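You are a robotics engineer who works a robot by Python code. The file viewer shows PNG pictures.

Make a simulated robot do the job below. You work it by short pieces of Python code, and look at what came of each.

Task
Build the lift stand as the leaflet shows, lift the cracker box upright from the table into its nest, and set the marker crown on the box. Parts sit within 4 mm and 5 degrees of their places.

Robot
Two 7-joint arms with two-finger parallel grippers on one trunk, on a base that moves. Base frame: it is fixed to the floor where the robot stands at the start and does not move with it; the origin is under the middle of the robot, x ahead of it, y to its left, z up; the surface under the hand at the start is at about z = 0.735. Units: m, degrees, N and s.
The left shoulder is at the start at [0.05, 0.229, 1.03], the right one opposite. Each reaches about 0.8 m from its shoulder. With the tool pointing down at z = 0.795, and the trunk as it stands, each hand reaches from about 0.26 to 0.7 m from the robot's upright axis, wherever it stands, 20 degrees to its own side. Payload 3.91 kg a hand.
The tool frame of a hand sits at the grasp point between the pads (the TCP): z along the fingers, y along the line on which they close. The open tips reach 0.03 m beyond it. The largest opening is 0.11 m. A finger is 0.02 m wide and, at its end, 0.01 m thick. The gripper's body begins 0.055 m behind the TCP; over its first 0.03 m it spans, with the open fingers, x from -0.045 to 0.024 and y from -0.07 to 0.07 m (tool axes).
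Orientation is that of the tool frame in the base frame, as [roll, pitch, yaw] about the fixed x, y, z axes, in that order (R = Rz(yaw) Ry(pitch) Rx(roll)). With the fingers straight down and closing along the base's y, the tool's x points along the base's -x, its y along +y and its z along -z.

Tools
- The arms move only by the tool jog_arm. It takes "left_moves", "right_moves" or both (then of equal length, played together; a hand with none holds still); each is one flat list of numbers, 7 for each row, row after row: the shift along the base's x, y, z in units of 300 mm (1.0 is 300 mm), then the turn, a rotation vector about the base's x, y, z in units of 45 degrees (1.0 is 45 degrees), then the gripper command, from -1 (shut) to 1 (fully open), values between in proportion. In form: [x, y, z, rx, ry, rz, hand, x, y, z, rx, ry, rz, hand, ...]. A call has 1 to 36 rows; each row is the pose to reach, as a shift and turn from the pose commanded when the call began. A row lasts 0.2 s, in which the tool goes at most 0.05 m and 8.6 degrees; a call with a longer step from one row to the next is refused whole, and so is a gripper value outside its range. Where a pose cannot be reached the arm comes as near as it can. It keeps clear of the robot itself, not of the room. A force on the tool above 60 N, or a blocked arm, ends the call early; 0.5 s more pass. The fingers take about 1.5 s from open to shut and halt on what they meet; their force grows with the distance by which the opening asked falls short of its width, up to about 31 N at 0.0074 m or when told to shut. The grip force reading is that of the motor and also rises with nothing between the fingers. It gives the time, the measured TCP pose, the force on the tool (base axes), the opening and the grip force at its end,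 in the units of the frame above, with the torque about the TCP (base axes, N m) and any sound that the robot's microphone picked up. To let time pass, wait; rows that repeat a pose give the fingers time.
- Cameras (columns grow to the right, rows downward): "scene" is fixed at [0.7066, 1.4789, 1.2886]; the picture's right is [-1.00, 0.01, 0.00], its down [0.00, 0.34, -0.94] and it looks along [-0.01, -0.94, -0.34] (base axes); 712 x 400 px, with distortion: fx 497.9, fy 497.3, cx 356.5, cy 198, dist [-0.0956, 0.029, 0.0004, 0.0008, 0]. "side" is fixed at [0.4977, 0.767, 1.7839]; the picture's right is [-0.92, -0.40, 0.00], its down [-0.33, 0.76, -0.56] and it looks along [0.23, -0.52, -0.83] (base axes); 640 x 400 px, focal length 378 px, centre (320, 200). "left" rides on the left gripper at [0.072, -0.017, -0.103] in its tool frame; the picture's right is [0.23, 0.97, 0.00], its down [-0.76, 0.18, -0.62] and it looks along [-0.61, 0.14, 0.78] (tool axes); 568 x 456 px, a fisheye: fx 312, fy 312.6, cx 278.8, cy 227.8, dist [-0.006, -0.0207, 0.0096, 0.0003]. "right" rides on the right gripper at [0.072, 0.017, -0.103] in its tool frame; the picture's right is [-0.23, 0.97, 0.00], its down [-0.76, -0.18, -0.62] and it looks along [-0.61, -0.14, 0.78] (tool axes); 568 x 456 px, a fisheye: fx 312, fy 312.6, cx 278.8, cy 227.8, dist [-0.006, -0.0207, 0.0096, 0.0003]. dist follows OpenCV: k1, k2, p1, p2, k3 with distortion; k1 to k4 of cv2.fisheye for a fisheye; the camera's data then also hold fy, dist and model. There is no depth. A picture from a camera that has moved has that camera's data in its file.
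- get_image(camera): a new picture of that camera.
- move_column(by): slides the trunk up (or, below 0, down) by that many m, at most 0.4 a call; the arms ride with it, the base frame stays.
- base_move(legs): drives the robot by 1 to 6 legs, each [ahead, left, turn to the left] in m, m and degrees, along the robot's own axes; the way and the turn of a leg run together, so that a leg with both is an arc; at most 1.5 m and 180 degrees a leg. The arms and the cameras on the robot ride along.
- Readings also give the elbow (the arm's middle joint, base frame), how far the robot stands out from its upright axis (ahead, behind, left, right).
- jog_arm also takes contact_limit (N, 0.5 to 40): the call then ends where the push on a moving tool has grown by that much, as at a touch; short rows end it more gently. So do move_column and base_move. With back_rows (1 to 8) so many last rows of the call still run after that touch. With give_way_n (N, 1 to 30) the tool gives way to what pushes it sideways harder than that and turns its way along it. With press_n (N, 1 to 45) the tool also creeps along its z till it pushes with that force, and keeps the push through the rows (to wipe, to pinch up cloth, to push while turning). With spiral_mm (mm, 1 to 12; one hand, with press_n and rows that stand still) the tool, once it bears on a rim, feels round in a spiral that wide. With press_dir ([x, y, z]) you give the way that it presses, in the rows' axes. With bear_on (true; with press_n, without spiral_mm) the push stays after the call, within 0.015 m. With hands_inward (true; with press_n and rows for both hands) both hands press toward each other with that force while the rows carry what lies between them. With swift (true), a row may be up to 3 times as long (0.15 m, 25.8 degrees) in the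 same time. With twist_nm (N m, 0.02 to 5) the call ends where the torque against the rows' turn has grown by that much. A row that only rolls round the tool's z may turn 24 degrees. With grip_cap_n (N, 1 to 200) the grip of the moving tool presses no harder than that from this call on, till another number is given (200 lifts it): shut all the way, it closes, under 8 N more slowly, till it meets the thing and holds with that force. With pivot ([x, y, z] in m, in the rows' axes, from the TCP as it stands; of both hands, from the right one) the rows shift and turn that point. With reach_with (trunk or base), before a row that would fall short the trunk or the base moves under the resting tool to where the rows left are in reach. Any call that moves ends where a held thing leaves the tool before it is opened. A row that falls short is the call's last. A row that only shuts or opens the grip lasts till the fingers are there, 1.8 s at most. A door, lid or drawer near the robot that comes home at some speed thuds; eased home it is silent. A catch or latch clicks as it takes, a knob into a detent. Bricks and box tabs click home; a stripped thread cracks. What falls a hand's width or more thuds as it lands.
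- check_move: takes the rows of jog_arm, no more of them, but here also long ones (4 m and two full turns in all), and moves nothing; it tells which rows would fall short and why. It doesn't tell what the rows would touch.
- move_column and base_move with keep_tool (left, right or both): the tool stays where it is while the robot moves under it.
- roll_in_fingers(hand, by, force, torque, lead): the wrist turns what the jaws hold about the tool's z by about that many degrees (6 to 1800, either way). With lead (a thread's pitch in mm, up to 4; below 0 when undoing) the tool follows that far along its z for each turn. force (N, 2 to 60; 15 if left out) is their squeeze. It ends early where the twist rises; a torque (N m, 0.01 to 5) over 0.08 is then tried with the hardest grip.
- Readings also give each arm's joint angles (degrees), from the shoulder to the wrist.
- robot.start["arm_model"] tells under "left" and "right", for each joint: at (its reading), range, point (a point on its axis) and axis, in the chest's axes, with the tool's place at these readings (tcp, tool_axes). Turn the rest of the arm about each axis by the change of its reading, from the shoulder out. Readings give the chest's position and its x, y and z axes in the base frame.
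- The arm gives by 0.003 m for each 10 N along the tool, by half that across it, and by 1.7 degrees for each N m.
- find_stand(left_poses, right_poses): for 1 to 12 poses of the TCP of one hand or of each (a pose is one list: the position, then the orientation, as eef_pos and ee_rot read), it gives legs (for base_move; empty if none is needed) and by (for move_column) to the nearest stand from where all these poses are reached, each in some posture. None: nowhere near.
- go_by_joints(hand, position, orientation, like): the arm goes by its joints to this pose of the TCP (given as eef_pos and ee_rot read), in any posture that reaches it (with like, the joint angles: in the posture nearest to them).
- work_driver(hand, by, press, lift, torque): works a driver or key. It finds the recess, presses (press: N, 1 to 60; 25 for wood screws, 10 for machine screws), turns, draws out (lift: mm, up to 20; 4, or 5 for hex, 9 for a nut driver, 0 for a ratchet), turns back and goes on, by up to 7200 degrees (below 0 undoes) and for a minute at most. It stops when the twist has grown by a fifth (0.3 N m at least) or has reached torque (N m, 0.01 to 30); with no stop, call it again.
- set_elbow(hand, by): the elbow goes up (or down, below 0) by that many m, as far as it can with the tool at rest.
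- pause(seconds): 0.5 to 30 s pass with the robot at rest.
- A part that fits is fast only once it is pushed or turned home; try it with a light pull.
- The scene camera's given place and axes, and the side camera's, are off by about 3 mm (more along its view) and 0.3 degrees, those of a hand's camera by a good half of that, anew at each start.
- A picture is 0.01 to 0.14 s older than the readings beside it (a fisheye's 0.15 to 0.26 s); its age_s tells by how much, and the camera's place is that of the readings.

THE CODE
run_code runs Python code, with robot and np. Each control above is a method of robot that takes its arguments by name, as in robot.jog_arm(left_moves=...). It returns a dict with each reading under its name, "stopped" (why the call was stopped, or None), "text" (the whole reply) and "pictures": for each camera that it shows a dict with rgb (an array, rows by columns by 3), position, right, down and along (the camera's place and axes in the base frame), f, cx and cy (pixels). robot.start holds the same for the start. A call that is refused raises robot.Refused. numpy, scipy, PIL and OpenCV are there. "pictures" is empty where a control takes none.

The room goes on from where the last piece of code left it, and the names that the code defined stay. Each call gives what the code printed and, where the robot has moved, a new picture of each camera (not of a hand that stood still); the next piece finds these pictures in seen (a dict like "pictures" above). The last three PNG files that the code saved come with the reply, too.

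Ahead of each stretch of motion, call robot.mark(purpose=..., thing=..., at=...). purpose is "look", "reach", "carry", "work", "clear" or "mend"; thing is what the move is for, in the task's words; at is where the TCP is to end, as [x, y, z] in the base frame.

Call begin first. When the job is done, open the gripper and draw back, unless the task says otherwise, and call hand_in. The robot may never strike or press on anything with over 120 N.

Request:
begin()

```text
The code runs in /workdir/runs/start0.
t: 0.0
left_eef_pos: [0.5062, 0.1657, 0.9295]
left_ee_rot: [179.9, 0.0, 180.0]
left_wrist_force: [0.3, 0.2, 0.8]
left_moment: [-0.04, 0.01, 0.03]
left_gripper_width: 0.1102
left_gripper_force: 0.0
left_joint angles: [96.2, 34.7, -82.8, 86.8, -85.4, 100.9, -127.1]
left_elbow: [0.3141, 0.3896, 1.0646]
right_eef_pos: [0.5219, -0.2118, 1.0041]
right_ee_rot: [-180.0, 0.0, 180.0]
right_wrist_force: [0.4, -0.7, 0.2]
right_moment: [0.0, -0.01, 0.02]
right_gripper_width: 0.1099
right_gripper_force: 0.1
right_joint angles: [100.2, 35.3, -75.4, 77.8, -85.8, 111.7, -135.6]
right_elbow: [0.3102, -0.3931, 1.0818]
trunk travel left (down, up): [-0.25, 0.253]
robot x, y, heading: [0.0011, -0.0008, 0.1]
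stands out: [0.57, 0.295, 0.455, 0.462]
chest position: [-0.0008, -0.0, 1.0306]
chest axes: [[1.0, 0.0, 0.0], [0.0, 1.0, 0.0], [0.0, 0.0, 1.0]]
at 0 s; pictures: scene, right, left, side
```

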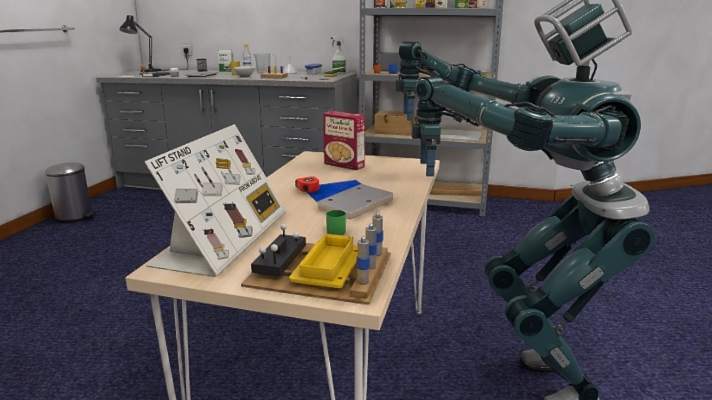

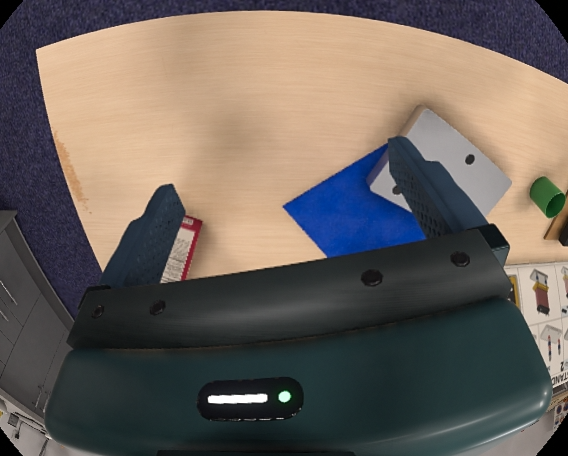

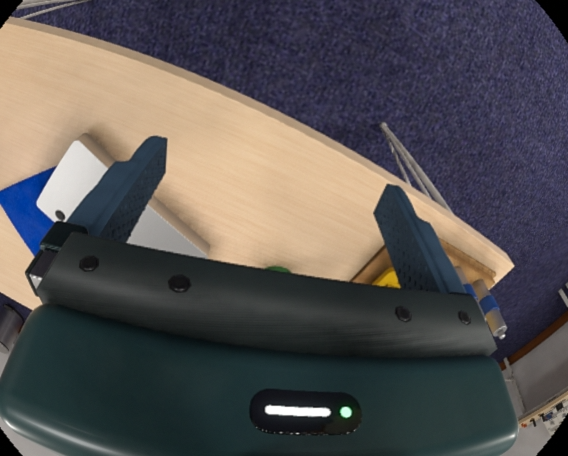

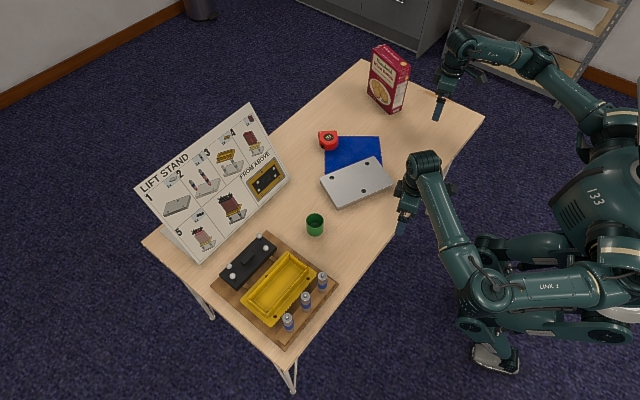

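```python
import cv2, os, json
from PIL import Image
print(robot.start.keys())
for k,v in robot.start['pictures'].items():
    print(k,{a:(b if a!='rgb' else b.shape) for a,b in v.items()})
print(robot.start['arm_model'])
def crop(p,x0,y0,x1,y1,s,name):
    im=p['rgb'] if isinstance(p,dict) else p
    c=cv2.resize(im[y0:y1,x0:x1],None,fx=s,fy=s,interpolation=cv2.INTER_CUBIC)
    Image.fromarray(c).save(name)
P=robot.start['pictures']
crop(P['scene'],130,110,300,290,6,'a.png')
crop(P['side'],125,90,300,275,6,'b.png')
crop(P['side'],200,110,420,360,4,'c.png')
```

```text
dict_keys(['stopped', 'text', 't', 'left_eef_pos', 'left_ee_rot', 'left_wrist_force', 'left_moment', 'left_gripper_width', 'left_gripper_force', 'left_joint angles', 'left_elbow', 'right_eef_pos', 'right_ee_rot', 'right_wrist_force', 'right_moment', 'right_gripper_width', 'right_gripper_force', 'right_joint angles', 'right_elbow', 'trunk travel left (down, up)', 'robot x, y, heading', 'stands out', 'chest position', 'chest axes', 'pictures', 'arm_model'])
scene {'position': array([0.7066, 1.4789, 1.2886]), 'right': array([-1.   ,  0.009,  0.   ]), 'down': array([ 0.0031,  0.3405, -0.9402]), 'along': array([-0.0084, -0.9402, -0.3405]), 'f': 497.9, 'cx': 356.5, 'cy': 198.0, 'fy': 497.3, 'dist': array([-0.0956,  0.029 ,  0.0004,  0.0008,  0.    ]), 'model': 'radial', 'age_s': 0.029, 'rgb': (400, 712, 3)}
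right {'position': array([ 0.4491, -0.1951,  1.1082]), 'right': array([0.2293, 0.9734, 0.0011]), 'down': array([ 0.7607, -0.1799,  0.6236]), 'along': array([ 0.6072, -0.1421, -0.7817]), 'f': 312.0, 'cx': 278.8, 'cy': 227.8, 'fy': 312.6, 'dist': array([-0.006 , -0.0207,  0.0096,  0.0003]), 'model': 'fisheye', 'age_s': 0.24, 'rgb': (456, 568, 3)}
left {'position': array([0.4353, 0.1495, 1.0349]), 'right': array([-0.227 ,  0.9739, -0.0016]), 'down': array([0.762 , 0.1786, 0.6226]), 'along': array([ 0.6066,  0.1401, -0.7826]), 'f': 312.0, 'cx': 278.8, 'cy': 227.8, 'fy': 312.6, 'dist': array([-0.006 , -0.0207,  0.0096,  0.0003]), 'model': 'fisheye', 'age_s': 0.177, 'rgb': (456, 568, 3)}
side {'position': array([0.4977, 0.767 , 1.7839]), 'right': array([-0.9159, -0.4013,  0.    ]), 'down': array([-0.3312,  0.7559, -0.5647]), 'along': array([ 0.2266, -0.5172, -0.8253]), 'f': 378.2, 'cx': 320.0, 'cy': 200.0, 'age_s': 0.038, 'rgb': (400, 640, 3)}
{'left': {'at': [96.21, 34.73, -82.85, 86.82, -85.39, 100.92, -127.13], 'range': [[-66.0, 170.0], [-23.0, 147.0], [-147.0, 147.0], [2.0, 144.0], [-164.0, 164.0], [-115.0, 115.0], [-172.0, 172.0]], 'point': [[0.05, 0.1646, 0.0], [0.05, 0.229, 0.0], [0.126, 0.282, 0.0083], [0.3142, 0.3893, 0.0313], [0.3869, 0.3264, 0.051], [0.5078, 0.1668, 0.0897], [0.5078, 0.1668, 0.0347]], 'axis': [[0.0, -1.0, 0.0], [-0.1082, 0.0, 0.9941], [-0.817, -0.5697, -0.0889], [0.1779, -0.1023, -0.9787], [-0.593, 0.7826, -0.1896], [0.7971, 0.6039, -0.0004], [0.0002, 0.0003, 1.0]], 'slides': [False, False, False, False, False, False, False], 'tcp': [0.5078, 0.1667, -0.1003], 'tool_axes': [[-1.0, -0.0003, 0.0002], [-0.0003, 1.0, -0.0003], [-0.0002, -0.0003, -1.0]]}, 'right': {'at': [100.22, 35.34, -75.38, 77.8, -85.8, 111.74, -135.62], 'range': [[-66.0, 170.0], [-23.0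, 147.0], [-147.0, 147.0], [2.0, 144.0], [-164.0, 164.0], [-115.0, 115.0], [-172.0, 172.0]], 'point': [[0.05, -0.1646, 0.0], [0.05, -0.229, 0.0], [0.1247, -0.2828, 0.0135], [0.309, -0.3925, 0.0518], [0.3863, -0.3448, 0.0888], [0.5218, -0.2124, 0.1644], [0.5218, -0.2124, 0.1094]], 'axis': [[0.0, -1.0, 0.0], [0.1775, 0.0, -0.9841], [0.8028, -0.5784, 0.1448], [-0.3155, -0.206, 0.9263], [0.6643, 0.6492, 0.3706], [-0.699, 0.7151, 0.0001], [0.0001, 0.0002, -1.0]], 'slides': [False, False, False, False, False, False, False], 'tcp': [0.5218, -0.2124, -0.0256], 'tool_axes': [[-1.0, 0.0006, -0.0001], [0.0006, 1.0, 0.0002], [0.0001, 0.0002, -1.0]]}}
at 0 s; pictures: a.png, b.png, c.png
```

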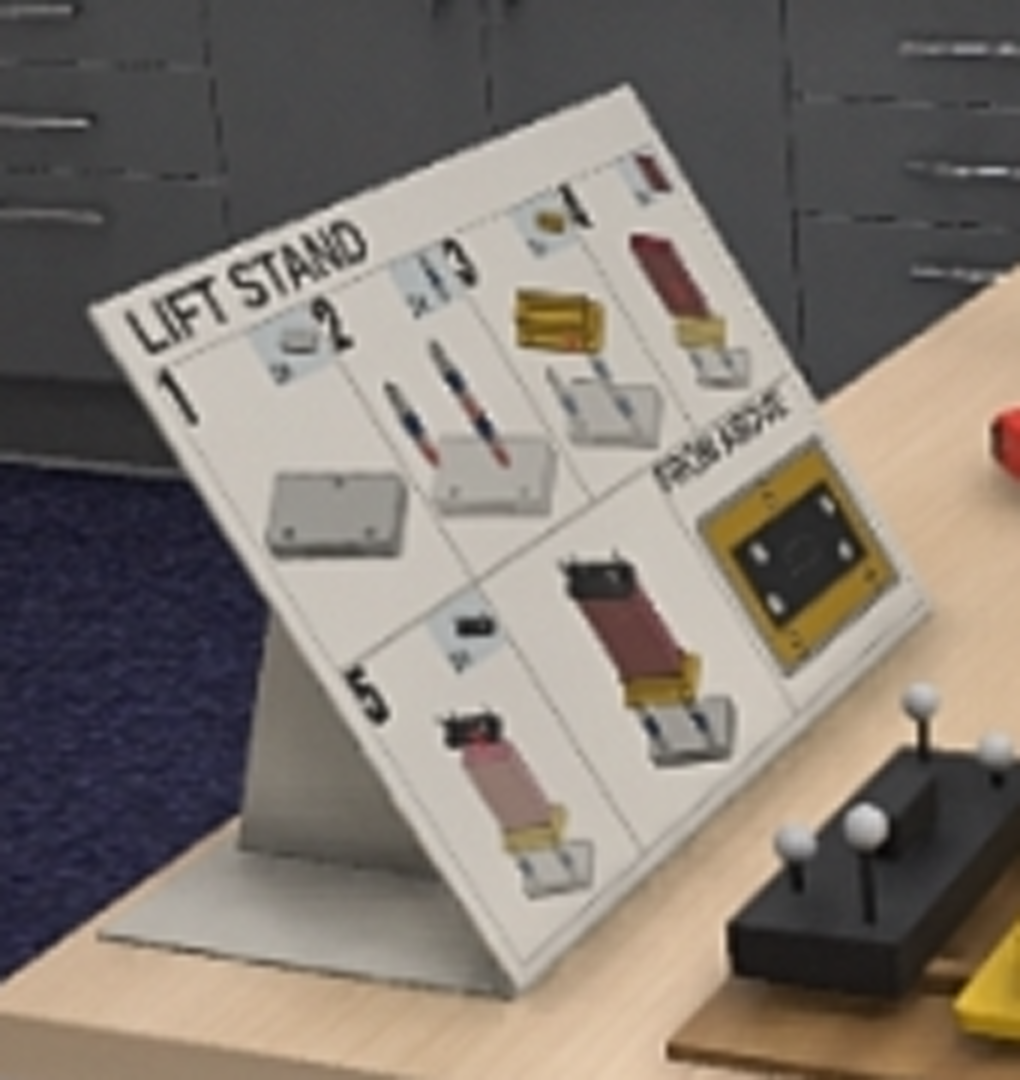

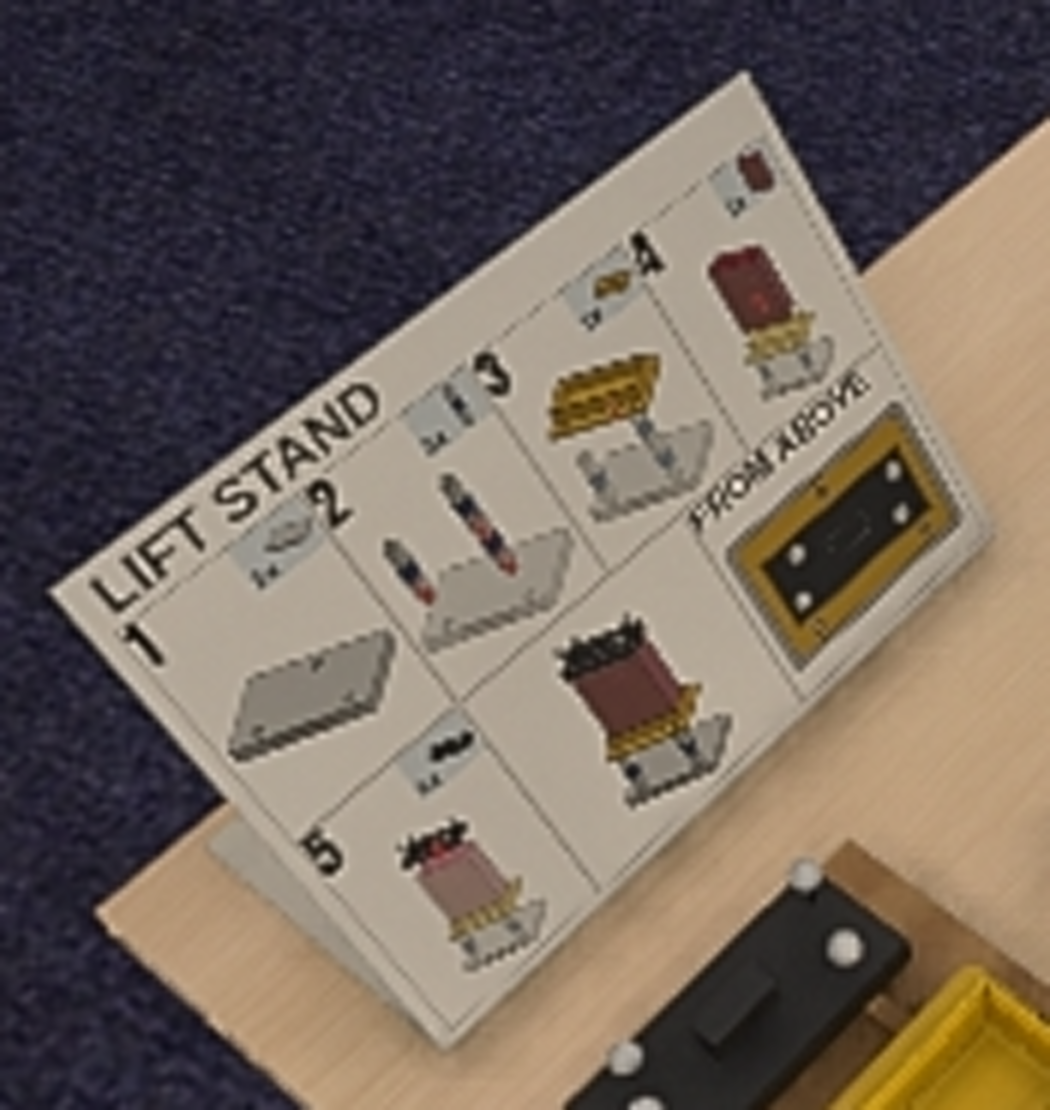

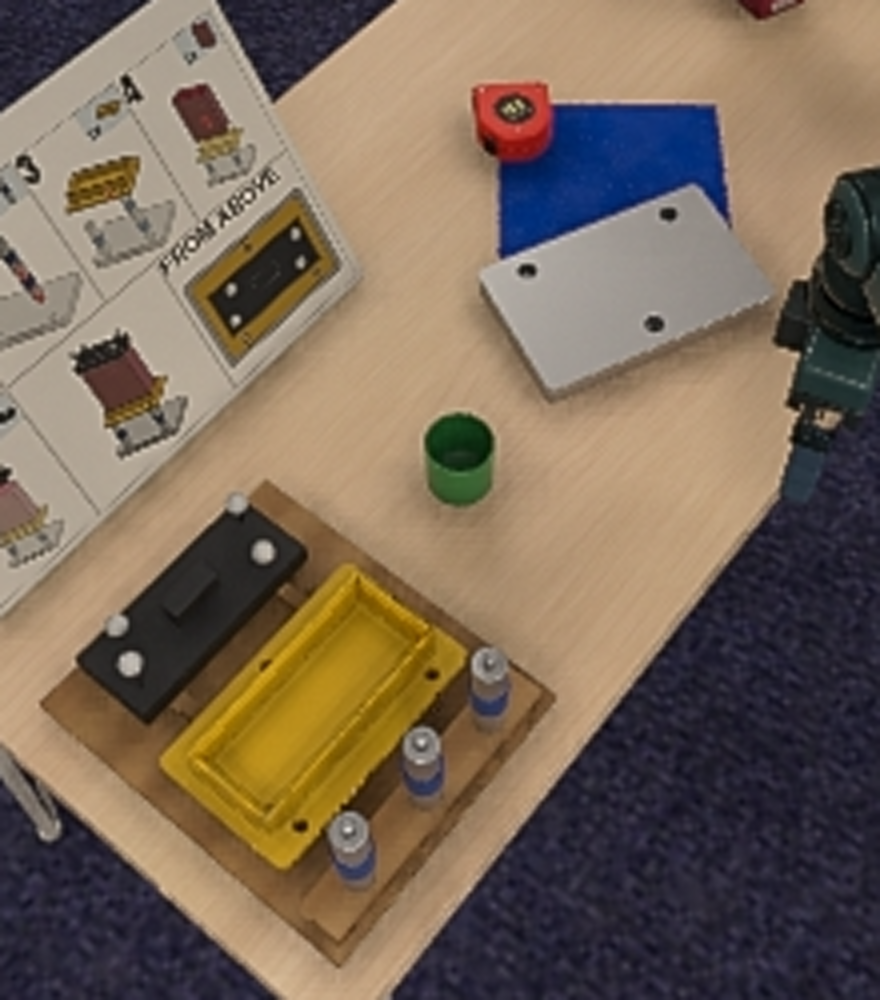

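```python
def grab(cam,n=1):
    acc=None
    for i in range(n):
        r=robot.get_image(camera=cam)
        p=r['pictures'][cam] if 'pictures' in r else r
        acc=p['rgb'].astype(float) if acc is None else acc+p['rgb']
    p=dict(p); p['rgb']=np.clip(acc/n+.5,0,255).astype(np.uint8); return p
def Rc(p):
    R=np.array([p['right'],p['down'],p['along']],float)
    u,s,vt=np.linalg.svd(R); return u@vt
def proj(p,X):
    X=np.atleast_2d(np.array(X,float)); c=(X-p['position'])@Rc(p).T
    fx=p['f']; fy=p.get('fy',fx); m=p.get('model')
    if m=='fisheye':
        r=np.hypot(c[:,0],c[:,1]); th=np.arctan2(r,c[:,2]); k=p['dist']
        td=th*(1+k[0]*th**2+k[1]*th**4+k[2]*th**6+k[3]*th**8)
        s=td/np.maximum(r,1e-12); x=c[:,0]*s; y=c[:,1]*s
    else:
        x=c[:,0]/c[:,2]; y=c[:,1]/c[:,2]
        if m=='radial':
            k1,k2,p1,p2,k3=p['dist']; r2=x*x+y*y; g=1+k1*r2+k2*r2**2+k3*r2**3
            x,y=x*g+2*p1*x*y+p2*(r2+2*x*x), y*g+p1*(r2+2*y*y)+2*p2*x*y
    return np.c_[fx*x+p['cx'],fy*y+p['cy']]
def ray(p,uv):
    fx=p['f']; fy=p.get('fy',fx); m=p.get('model')
    x=(uv[0]-p['cx'])/fx; y=(uv[1]-p['cy'])/fy
    if m=='fisheye':
        td=np.hypot(x,y); k=p['dist']; th=td
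        for i in range(30): th=td/(1+k[0]*th**2+k[1]*th**4+k[2]*th**6+k[3]*th**8)
        d=np.array([x/max(td,1e-12)*np.sin(th),y/max(td,1e-12)*np.sin(th),np.cos(th)])
    else:
        if m=='radial':
            K=np.array([[fx,0,p['cx']],[0,fy,p['cy']],[0,0,1]])
            x,y=cv2.undistortPoints(np.array([[uv]],float),K,np.array(p['dist']))[0,0]
        d=np.array([x,y,1.])
    d=Rc(p).T@d; return d/np.linalg.norm(d)
def onz(p,uv,z):
    d=ray(p,uv); return p['position']+d*(z-p['position'][2])/d[2]
def tri(*obs):
    A=np.zeros((3,3)); b=np.zeros(3)
    for p,uv in obs:
        d=ray(p,uv); M=np.eye(3)-np.outer(d,d); A+=M; b+=M@p['position']
    X=np.linalg.solve(A,b)
    return X,[np.round(proj(p,X)[0]-uv,2) for p,uv in obs]
np.set_printoptions(precision=4,suppress=True,linewidth=160)
S0=grab('scene',8); D0=grab('side',8); R0=grab('right',4); L0=grab('left',4)
print(robot.get_image(camera='side').keys())
def rect(p,quad,w,h,name):
    H=cv2.getPerspectiveTransform(np.float32([[0,0],[w,0],[w,h],[0,h]]),np.float32(quad))
    o=cv2.warpPerspective(p['rgb'],H,(w,h),flags=cv2.INTER_LANCZOS4|cv2.WARP_INVERSE_MAP)
    Image.fromarray(o).save(name)
rect(S0,[[130+88/6,110+308/6],[130+628/6,110+82/6],[130+932/6,110+607/6],[130+518/6,110+995/6]],1400,950,'a.png')
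rect(D0,[[125+48/6,90+592/6],[125+746/6,90+72/6],[125+998/6,90+530/6],[125+445/6,90+1050/6]],1400,950,'b.png')
crop(S0,230,100,420,310,5,'c.png')
```

```text
dict_keys(['stopped', 'text', 'taken', 'pictures'])
at 0 s; pictures: a.png, b.png, c.png
```

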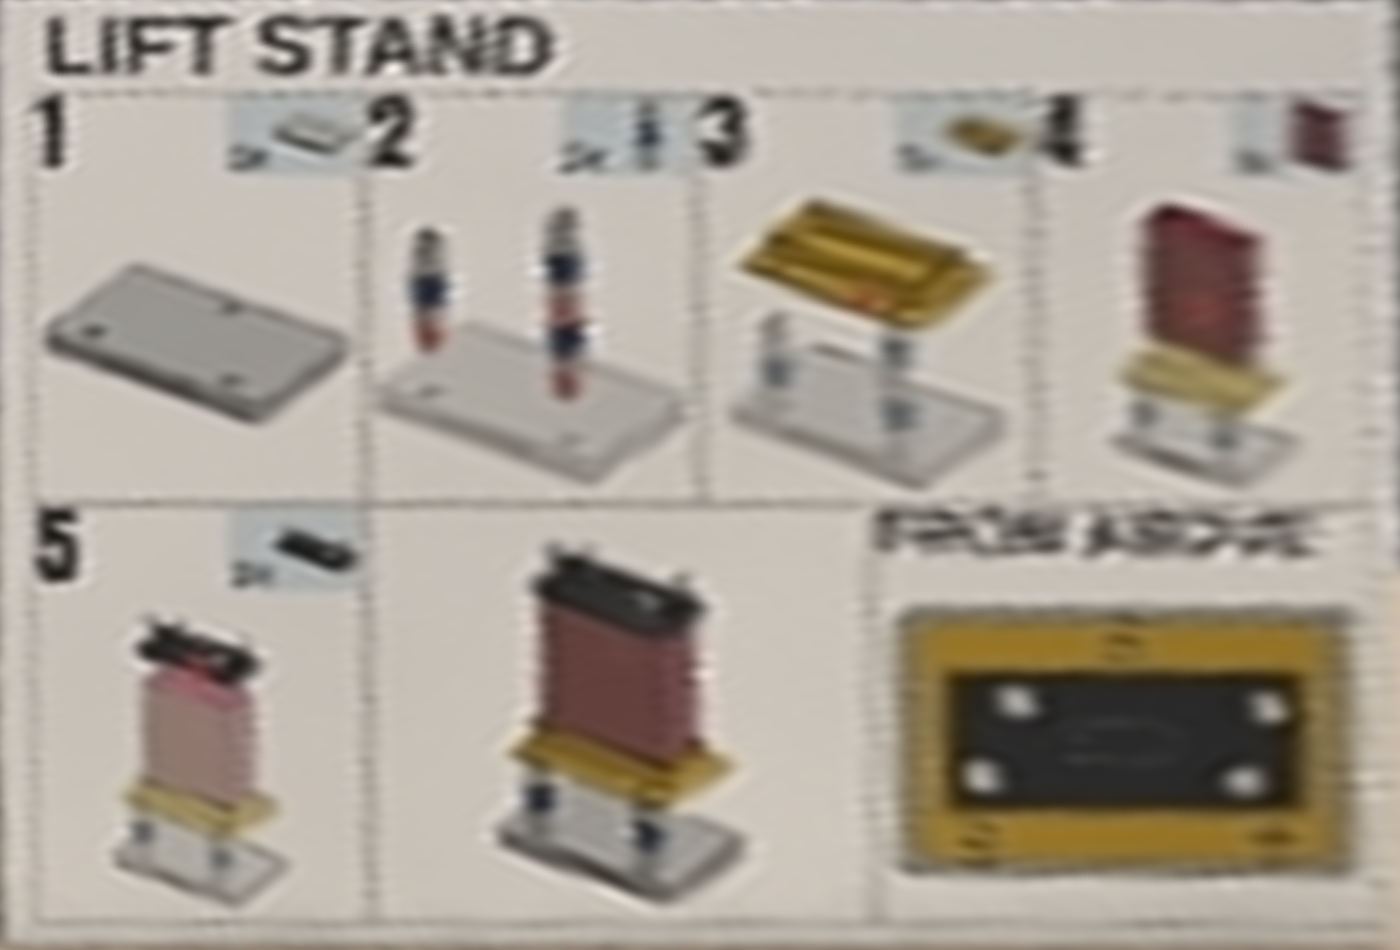

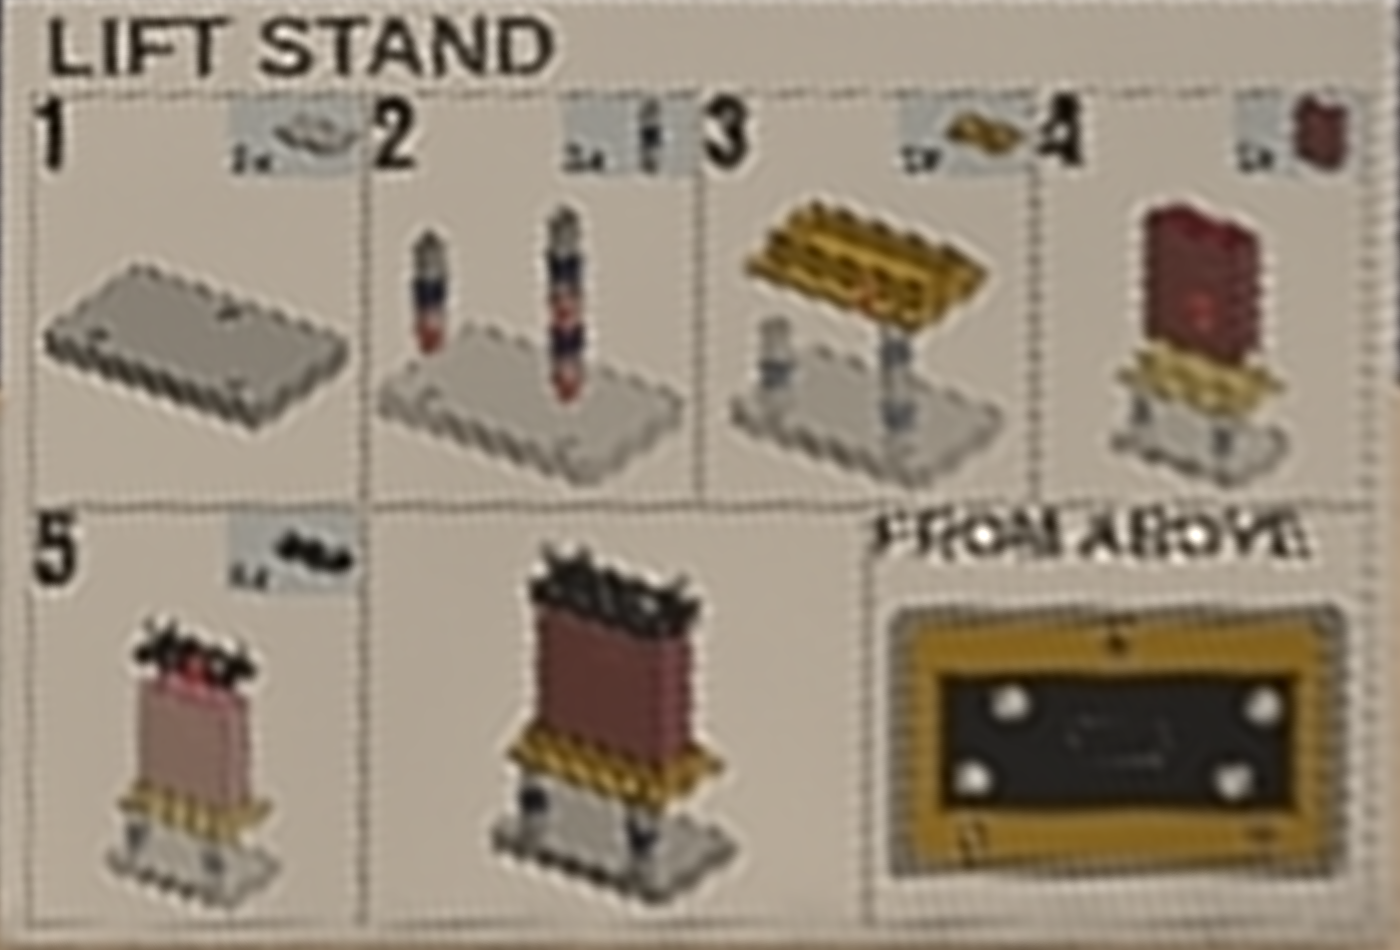

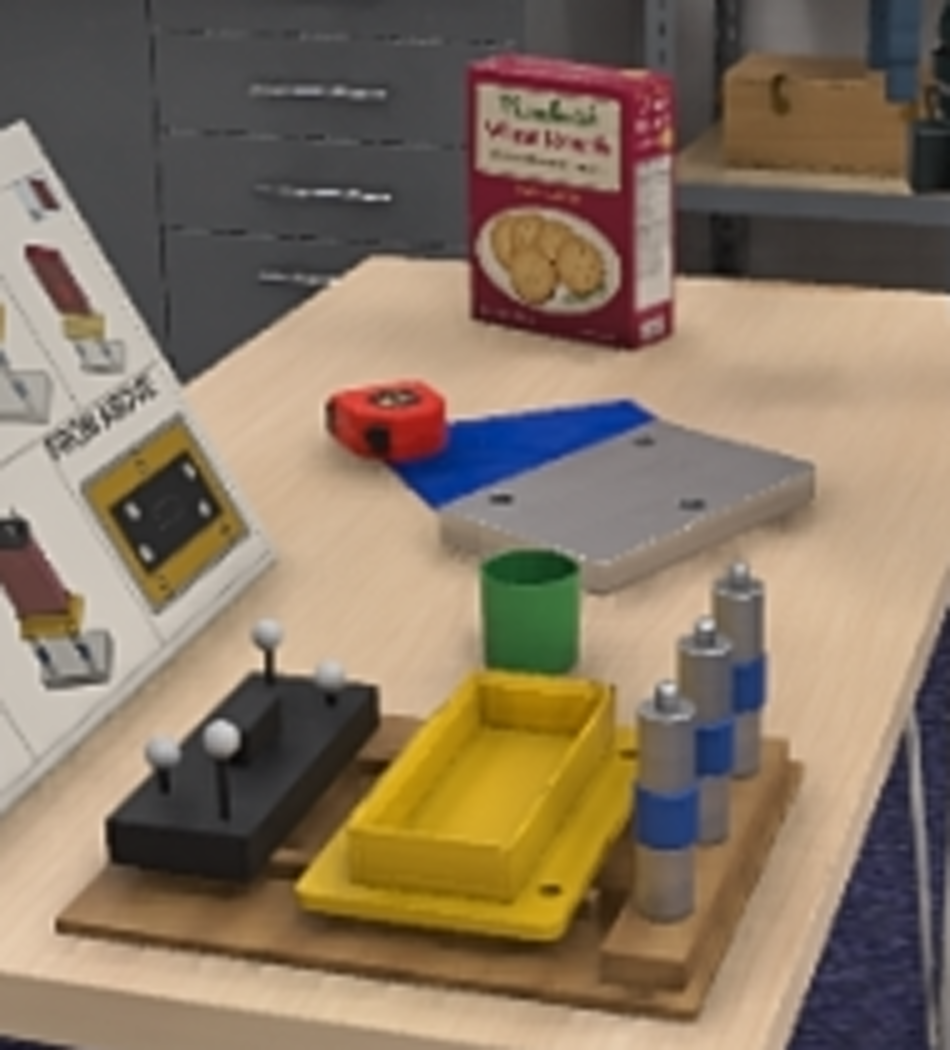

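```python
def zoom(p,x0,y0,x1,y1,s,name,pts=None,lines=None,step=10,gain=1.0):
    im=p['rgb']
    c=cv2.resize(im[y0:y1,x0:x1],None,fx=s,fy=s,interpolation=cv2.INTER_CUBIC)
    if gain!=1.0: c=(255*(c/255.)**(1/gain)).astype(np.uint8)
    c=np.ascontiguousarray(c)
    T=lambda u,v:(int(round(((u-x0+.5)*s-.5)*16)),int(round(((v-y0+.5)*s-.5)*16)))
    for u in range((x0//step+1)*step,x1,step):
        x=T(u,0)[0]//16; cv2.line(c,(x,0),(x,8),(255,255,0),1); cv2.putText(c,str(u),(x-12,20),0,.38,(255,255,0),1)
    for v in range((y0//step+1)*step,y1,step):
        y=T(0,v)[1]//16; cv2.line(c,(0,y),(8,y),(255,255,0),1); cv2.putText(c,str(v),(10,y+4),0,.38,(255,255,0),1)
    if pts is not None:
        for u,v in pts: cv2.circle(c,T(u,v),32,(255,0,255),-1,cv2.LINE_AA,4)
    if lines is not None:
        for L in lines:
            for a,b in zip(L[:-1],L[1:]):
                if max(abs(np.r_[a,b]))<5000: cv2.line(c,T(*a),T(*b),(0,255,0),1,cv2.LINE_AA,4)
    Image.fromarray(c).save(name)
def uz(x0,y0,s): return lambda u,v:np.array([(u+.5)/s-.5+x0,(v+.5)/s-.5+y0])
zoom(D0,210,220,345,360,8,'a.png')
zoom(D0,300,120,410,240,9,'b.png')
zoom(S0,235,205,400,310,8,'c.png')
```

```text
at 0 s; pictures: a.png, b.png, c.png
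```

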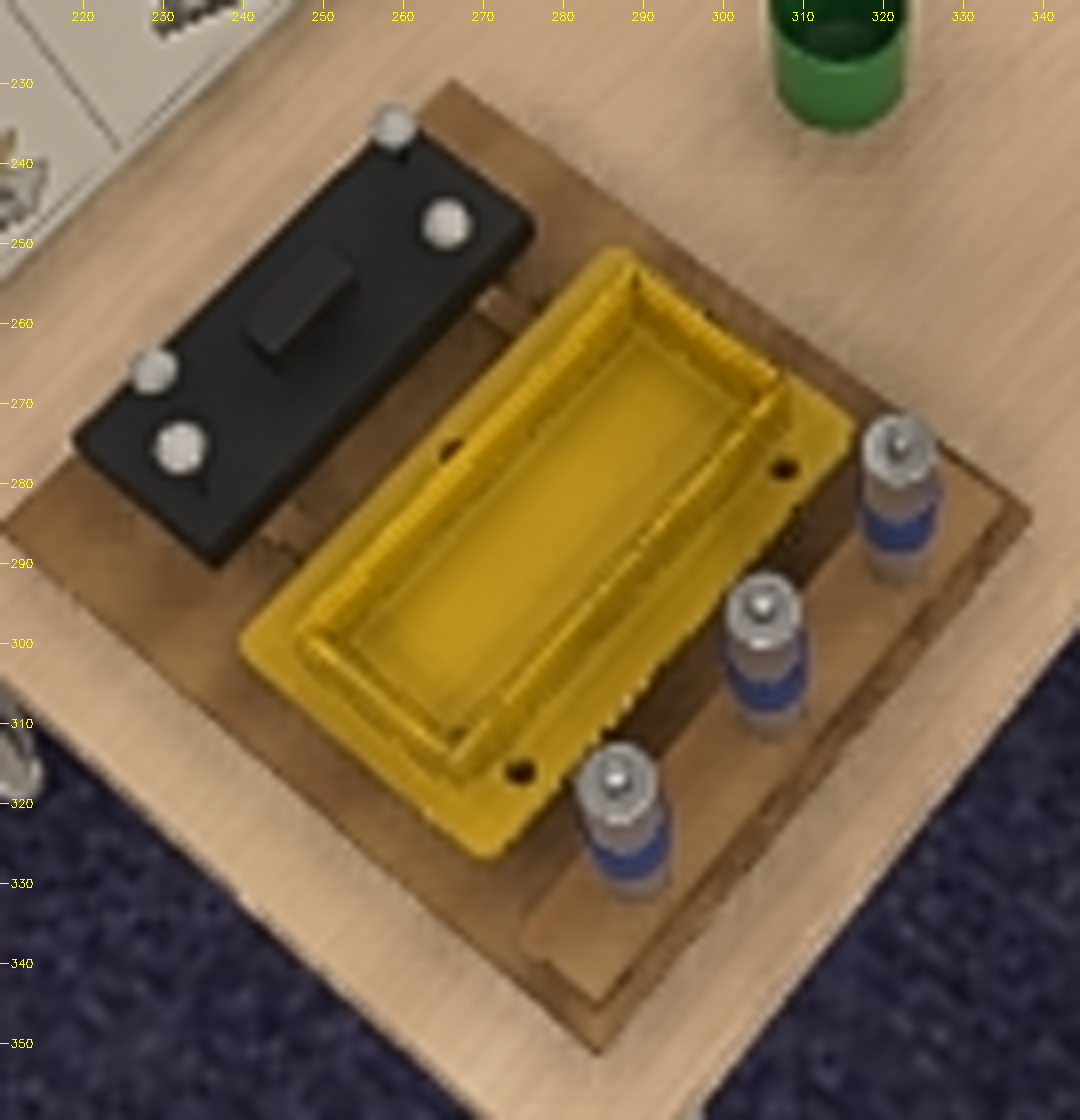

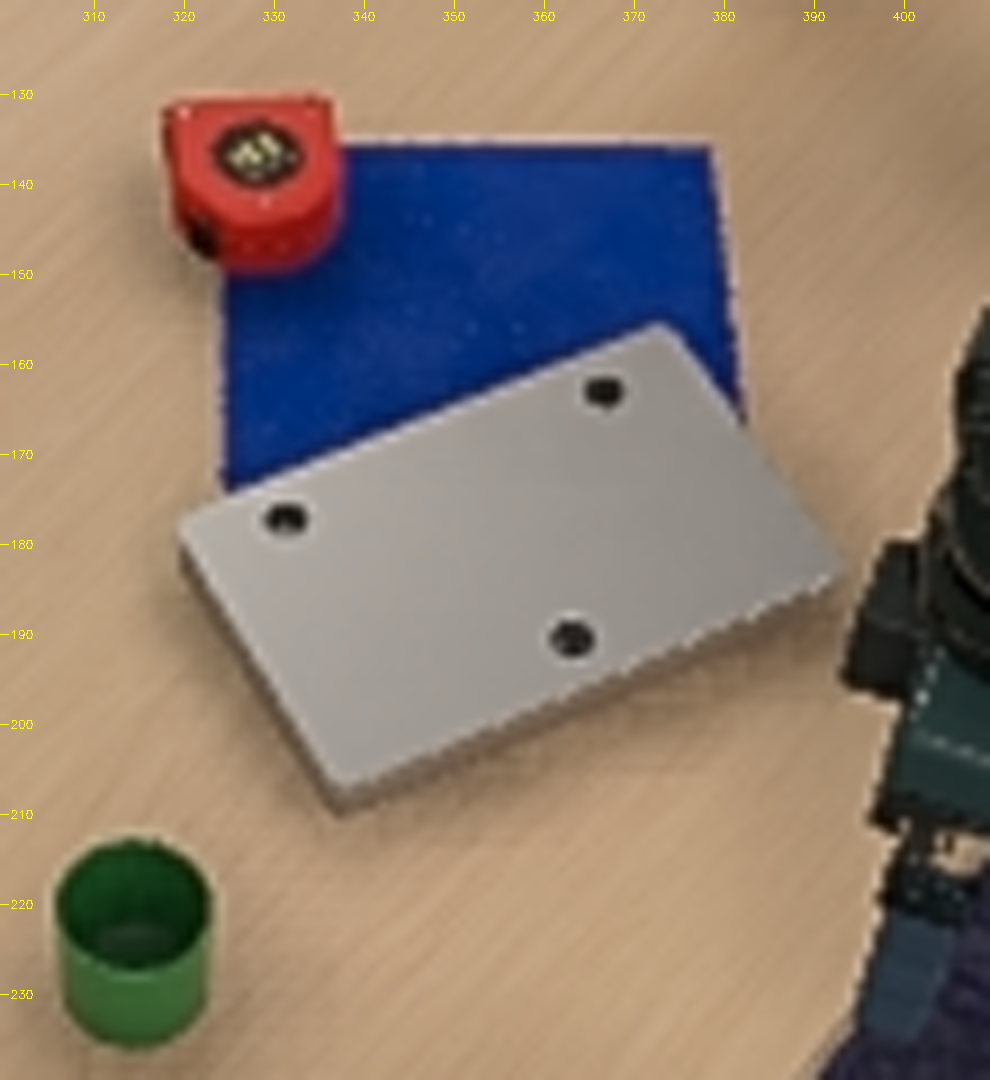

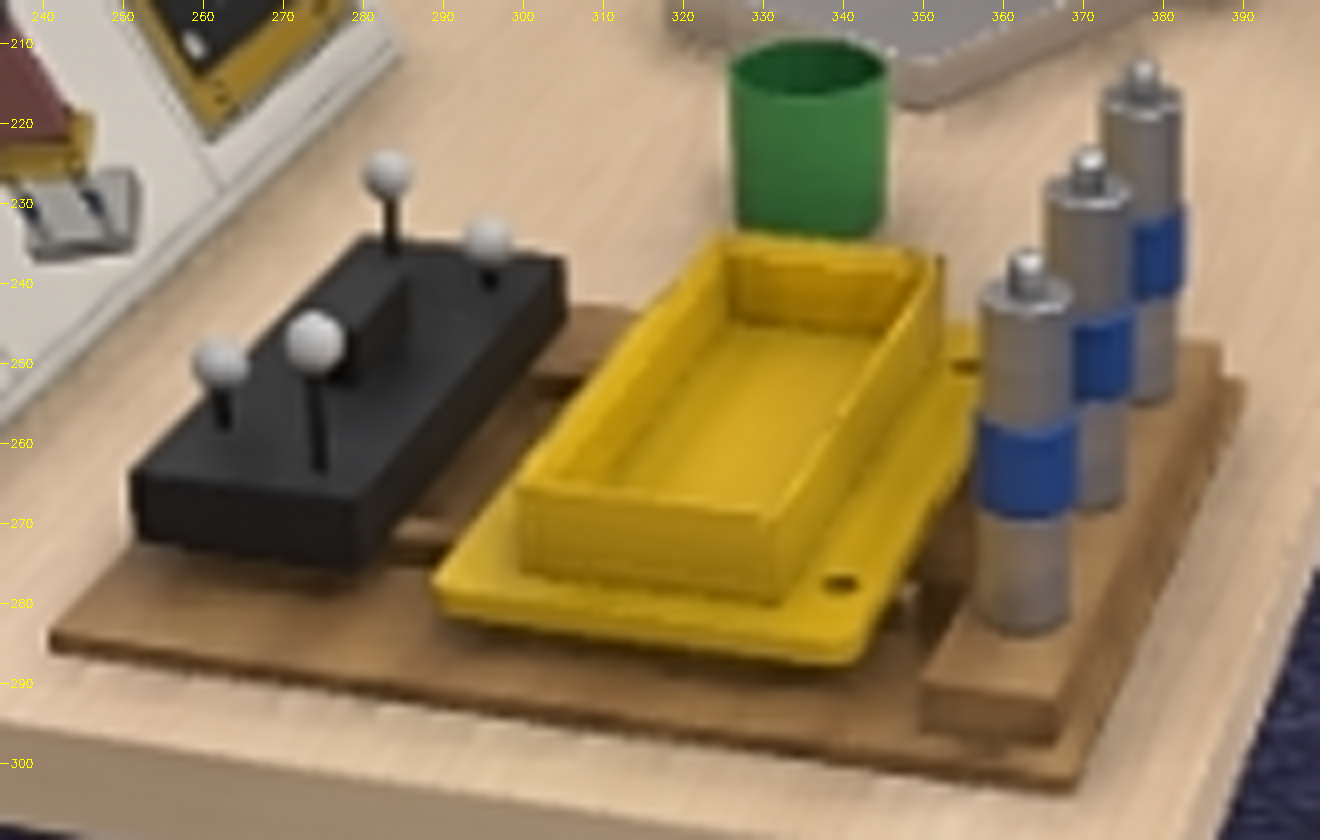

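```python
zoom(D0,355,35,425,125,10,'a.png')
zoom(S0,290,100,400,225,8,'b.png')
zoom(R0,340,80,568,260,5,'c.png')
```

```text
at 0 s; pictures: a.png, b.png, c.png
```

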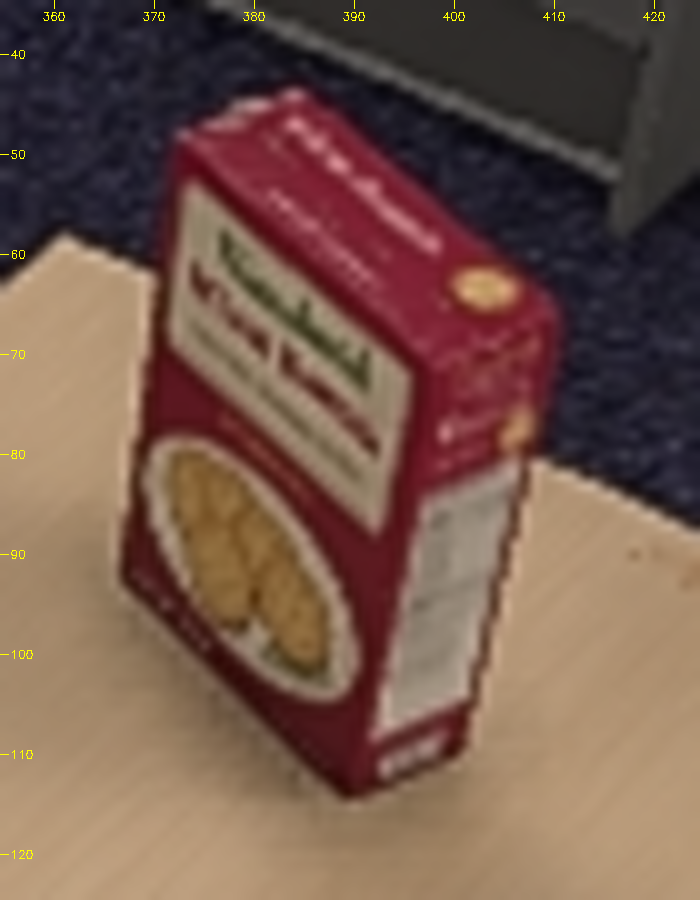

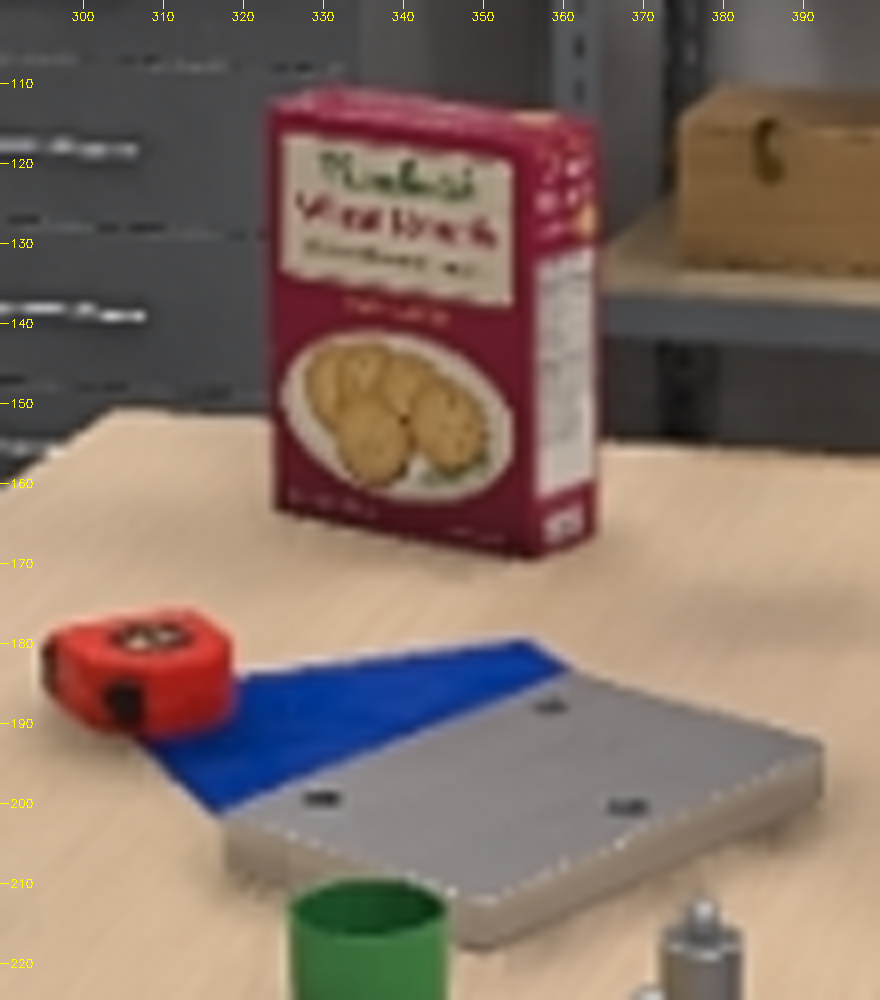

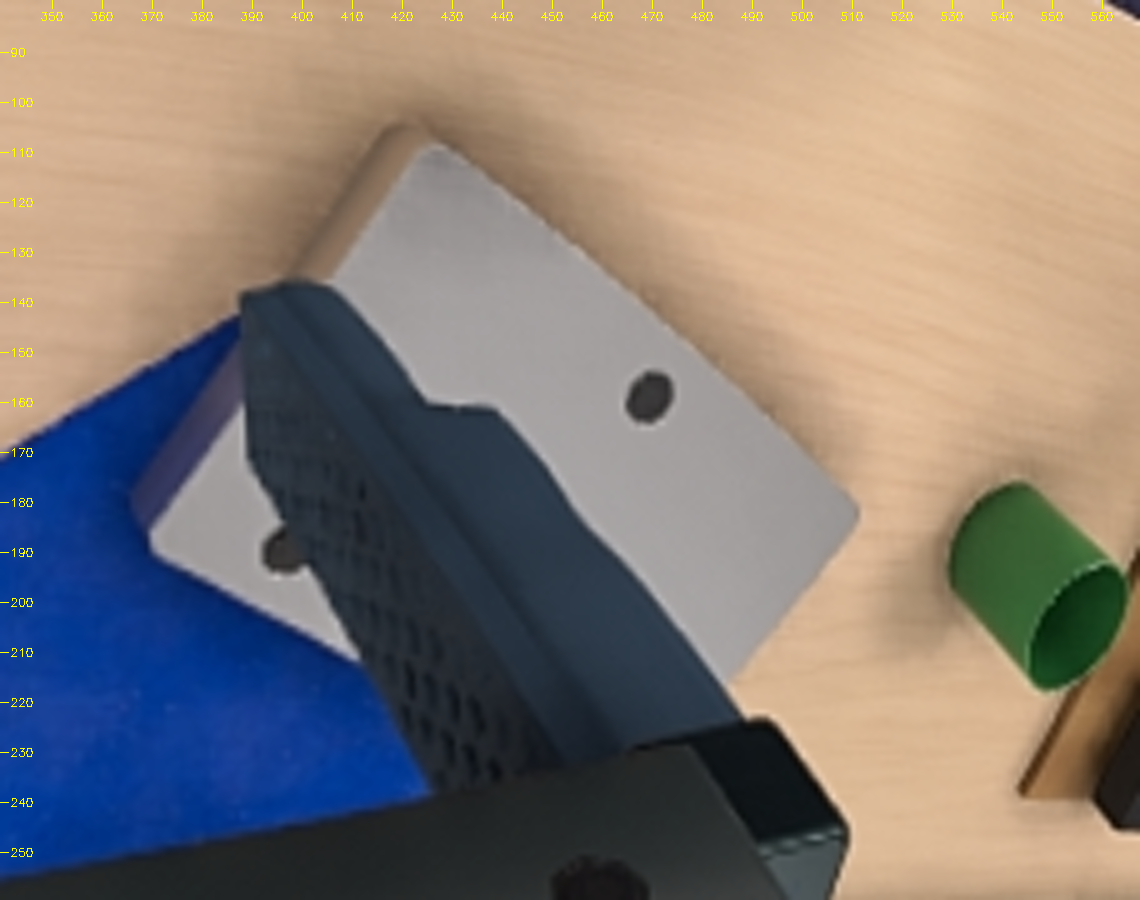

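```python
dA=uz(210,220,8); dB=uz(300,120,9); sC=uz(235,205,8); dX=uz(355,35,10); sX=uz(290,100,8); rC=uz(340,80,5)
F={
'holeA(far left)':[(D0,dB(286,519)),(S0,sX(322,798))],
'holeB(far right)':[(D0,dB(604,391)),(S0,sX(551,706)),(R0,rC(286,549))],
'holeC(near)':[(D0,dB(572,638)),(S0,sX(628,807)),(R0,rC(650,397))],
'pin1':[(D0,dA(898,441)),(S0,sC(1142,70))],
'pin2':[(D0,dA(762,601)),(S0,sC(1089,158))],
'pin3':[(D0,dA(616,775)),(S0,sC(1026,263))],
'top1':[(D0,dA(899,450)),(S0,sC(1141,98))],
'top2':[(D0,dA(763,610)),(S0,sC(1087,189))],
'top3':[(D0,dA(617,783)),(S0,sC(1025,291))],
'nh1':[(D0,dA(784,469)),(S0,sC(967,366))],
'nh2':[(D0,dA(520,771)),(S0,sC(841,584))],
'b1':[(D0,dA(394,127)),(S0,sC(387,174))],
'b2':[(D0,dA(446,223)),(S0,sC(488,240))],
'b3':[(D0,dA(154,370)),(S0,sC(220,364))],
'b4':[(D0,dA(180,447)),(S0,sC(315,341))],
'cr_nl':[(D0,dA(72,436)),(S0,sC(130,473))],
'cr_nr':[(D0,dA(213,556)),(S0,sC(355,499))],
'cr_fr':[(D0,dA(535,215)),(S0,sC(566,258))],
'nest_rim_nl':[(D0,dA(298,628)),(S0,sC(515,484))],
'nest_rim_nr':[(D0,dA(458,762)),(S0,sC(775,515))],
'nest_rim_fr':[(D0,dA(786,380)),(S0,sC(942,256))],
'nest_rim_fl':[(D0,dA(634,268)),(S0,sC(720,234))],
'tray_nr':[(D0,dA(598,1052)),(S0,sC(1075,782))],
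'tray_fr':[(D0,dA(1032,511)),(S0,sC(1245,380))],
'cup':[(D0,dB(134,904)),(S0,sC(808,66)),(R0,rC(1078,626))],
'box_t1':[(D0,dX(178,135)),(S0,sX(270,104))],
'box_t2':[(D0,dX(432,355)),(S0,sX(537,133))],
'box_t3':[(D0,dX(562,305)),(S0,sX(598,122))],
'box_t4':[(D0,dX(299,88)),(S0,sX(333,88))],
'box_b1':[(D0,dX(119,578)),(S0,sX(275,511))],
'box_b2':[(D0,dX(350,800)),(S0,sX(537,560))],
'box_b3':[(D0,dX(465,752)),(S0,sX(599,537))],
'pl_near_l':[(D0,dB(338,790)),(S0,sX(482,907)),(R0,rC(862,512))],
'tab_fl':[(D0,dX(65,234)),(S0,sX(115,408))],
}
W={}
for k,o in F.items():
    X,e=tri(*o); W[k]=X; print(k,X,e)
for a,b in [('holeA(far left)','holeB(far right)'),('holeA(far left)','holeC(near)'),('holeB(far right)','holeC(near)'),('nh1','nh2'),('box_t1','box_t2'),('box_t2','box_t3'),('nest_rim_nl','nest_rim_nr'),('nest_rim_nr','nest_rim_fr'),('cr_nl','cr_nr'),('cr_nr','cr_fr')]:
    d=W[b]-W[a]; print(a,b,np.linalg.norm(d),np.degrees(np.arctan2(d[1],d[0])))
```

```text
holeA(far left) [0.7791 0.0225 0.7579] [array([0.64, 0.41]), array([-0.8 , -0.26])]
holeB(far right) [ 0.6898 -0.0853  0.7594] [array([0.57, 0.22]), array([-1.09, -0.37]), array([ 0.18, -1.3 ])]
holeC(near) [0.6612 0.0305 0.7572] [array([0.47, 0.26]), array([-1.1 , -0.39]), array([ 0.08, -1.3 ])]
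pin1 [0.6503 0.4032 0.8614] [array([0.57, 0.39]), array([-0.75, -0.19])]
pin2 [0.6681 0.4699 0.862 ] [array([0.57, 0.4 ]), array([-0.77, -0.2 ])]
pin3 [0.6863 0.5372 0.8608] [array([0.44, 0.31]), array([-0.61, -0.16])]
top1 [0.6504 0.4023 0.8523] [array([0.55, 0.37]), array([-0.72, -0.18])]
top2 [0.6684 0.4694 0.8524] [array([0.54, 0.37]), array([-0.72, -0.19])]
top3 [0.6866 0.5373 0.8529] [array([0.44, 0.31]), array([-0.61, -0.16])]
nh1 [0.7009 0.3891 0.7594] [array([0.44, 0.3 ]), array([-0.61, -0.17])]
nh2 [0.7367 0.524  0.7597] [array([0.67, 0.46]), array([-0.97, -0.28])]
b1 [0.8804 0.341  0.8027] [array([0.37, 0.23]), array([-0.49, -0.18])]
b2 [0.8477 0.3634 0.7904] [array([0.55, 0.34]), array([-0.73, -0.26])]
b3 [0.9138 0.4575 0.7939] [array([0.5 , 0.29]), array([-0.67, -0.25])]
b4 [0.8817 0.4849 0.8144] [array([0.61, 0.36]), array([-0.82, -0.3 ])]
cr_nl [0.9359 0.4847 0.7733] [array([0.48, 0.28]), array([-0.66, -0.25])]
cr_nr [0.8684 0.5033 0.7742] [array([-0.07, -0.04]), array([0.09, 0.03])]
cr_fr [0.8257 0.3401 0.7734] [array([0.32, 0.2 ]), array([-0.43, -0.14])]
nest_rim_nl [0.8233 0.5171 0.7864] [array([0.24, 0.15]), array([-0.34, -0.11])]
nest_rim_nr [0.7521 0.5357 0.7866] [array([0.19, 0.13]), array([-0.28, -0.08])]
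nest_rim_fr [0.7086 0.3684 0.7867] [array([0.52, 0.35]), array([-0.7, -0.2])]
nest_rim_fl [0.7775 0.3505 0.7865] [array([0.59, 0.38]), array([-0.79, -0.25])]
tray_nr [0.6752 0.5909 0.7385] [array([0.7 , 0.52]), array([-1.07, -0.27])]
tray_fr [0.6148 0.361  0.7406] [array([0.62, 0.44]), array([-0.85, -0.2 ])]
cup [0.7547 0.2191 0.7902] [array([0.49, 0.12]), array([-0.92, -0.21]), array([ 0.19, -0.62])]
box_t1 [ 0.8218 -0.4628  0.9431] [array([0.64, 0.44]), array([-0.68, -0.28])]
box_t2 [ 0.6943 -0.371   0.9461] [array([1.24, 0.82]), array([-1.32, -0.46])]
box_t3 [ 0.663  -0.4249  0.9408] [array([0.86, 0.55]), array([-0.9, -0.3])]
box_t4 [ 0.7918 -0.5117  0.9419] [array([0.35, 0.24]), array([-0.37, -0.14])]
box_b1 [ 0.8237 -0.4655  0.735 ] [array([0.55, 0.36]), array([-0.64, -0.23])]
box_b2 [ 0.6933 -0.3757  0.7358] [array([0.89, 0.57]), array([-1.03, -0.32])]
box_b3 [ 0.661  -0.4246  0.7327] [array([0.67, 0.42]), array([-0.76, -0.23])]
pl_near_l [0.7167 0.1261 0.7539] [array([0.27, 0.24]), array([-0.93, -0.51]), array([-0.04, -1.2 ])]
tab_fl [ 0.9244 -0.6757  0.7353] [array([0.6 , 0.41]), array([-0.68, -0.27])]
holeA(far left) holeB(far right) 0.14003906861615703 -129.64037555828094
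holeA(far left) holeC(near) 0.1181857821533384 176.14147227721338
holeB(far right) holeC(near) 0.11928185765752038 103.86517646271696
nh1 nh2 0.13948468423463775 75.1415454067183
box_t1 box_t2 0.1571834498831384 144.26570391777474
box_t2 box_t3 0.06257191035429381 -120.11173266036349
nest_rim_nl nest_rim_nr 0.0736174787968185 165.37648598222134
nest_rim_nr nest_rim_fr 0.17279804321243233 -104.58193596701938
cr_nl cr_nr 0.07006123780555638 164.65020818393825
cr_nr cr_fr 0.16869735238096764 -104.65735097646316
at 0 s; pictures: none, as the robot has not moved
```

```python
zoom(S0,400,100,712,400,3,'a.png',step=20,gain=1.5)
zoom(D0,400,100,640,400,3,'b.png',step=20,gain=1.5)
for uv in [(141,243),(281,371),(485,117),(361,58)]: print(onz(D0,uv,0.735))
for uv in [(125,278),(382,317),(440,160),(304,151)]: print(onz(S0,uv,0.735))
print(robot.find_stand(left_poses=[[0.686,0.537,0.85,180,0,165],[0.766,0.443,0.79,180,0,255],[0.88,0.412,0.8,180,0,255],[0.779,0.022,0.85,180,0,165],[0.69,-0.085,0.85,180,0,165],[0.698,0,0.89,180,0,50]],right_poses=[[0.743,-0.443,0.93,180,0,145],[0.698,0,1.08,180,0,50]]))
```

```text
[1.2317 0.4824 0.735 ]
[0.664  0.6369 0.735 ]
[ 0.3477 -0.5164  0.735 ]
[ 0.9281 -0.6774  0.735 ]
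[1.23   0.4857 0.735 ]
[0.6488 0.6409 0.735 ]
[ 0.3419 -0.5108  0.735 ]
[ 0.9201 -0.6642  0.735 ]
{'stopped': None, 'text': 'legs: [[0.375, 0.075, 0.0], [0.0, 0.0, -15.0]]\nby: 0.0', 'legs': [[0.375, 0.075, 0.0], [0.0, 0.0, -15.0]], 'by': 0.0, 'pictures': {}}
at 0 s; pictures: scene, side, a.png, b.png
```

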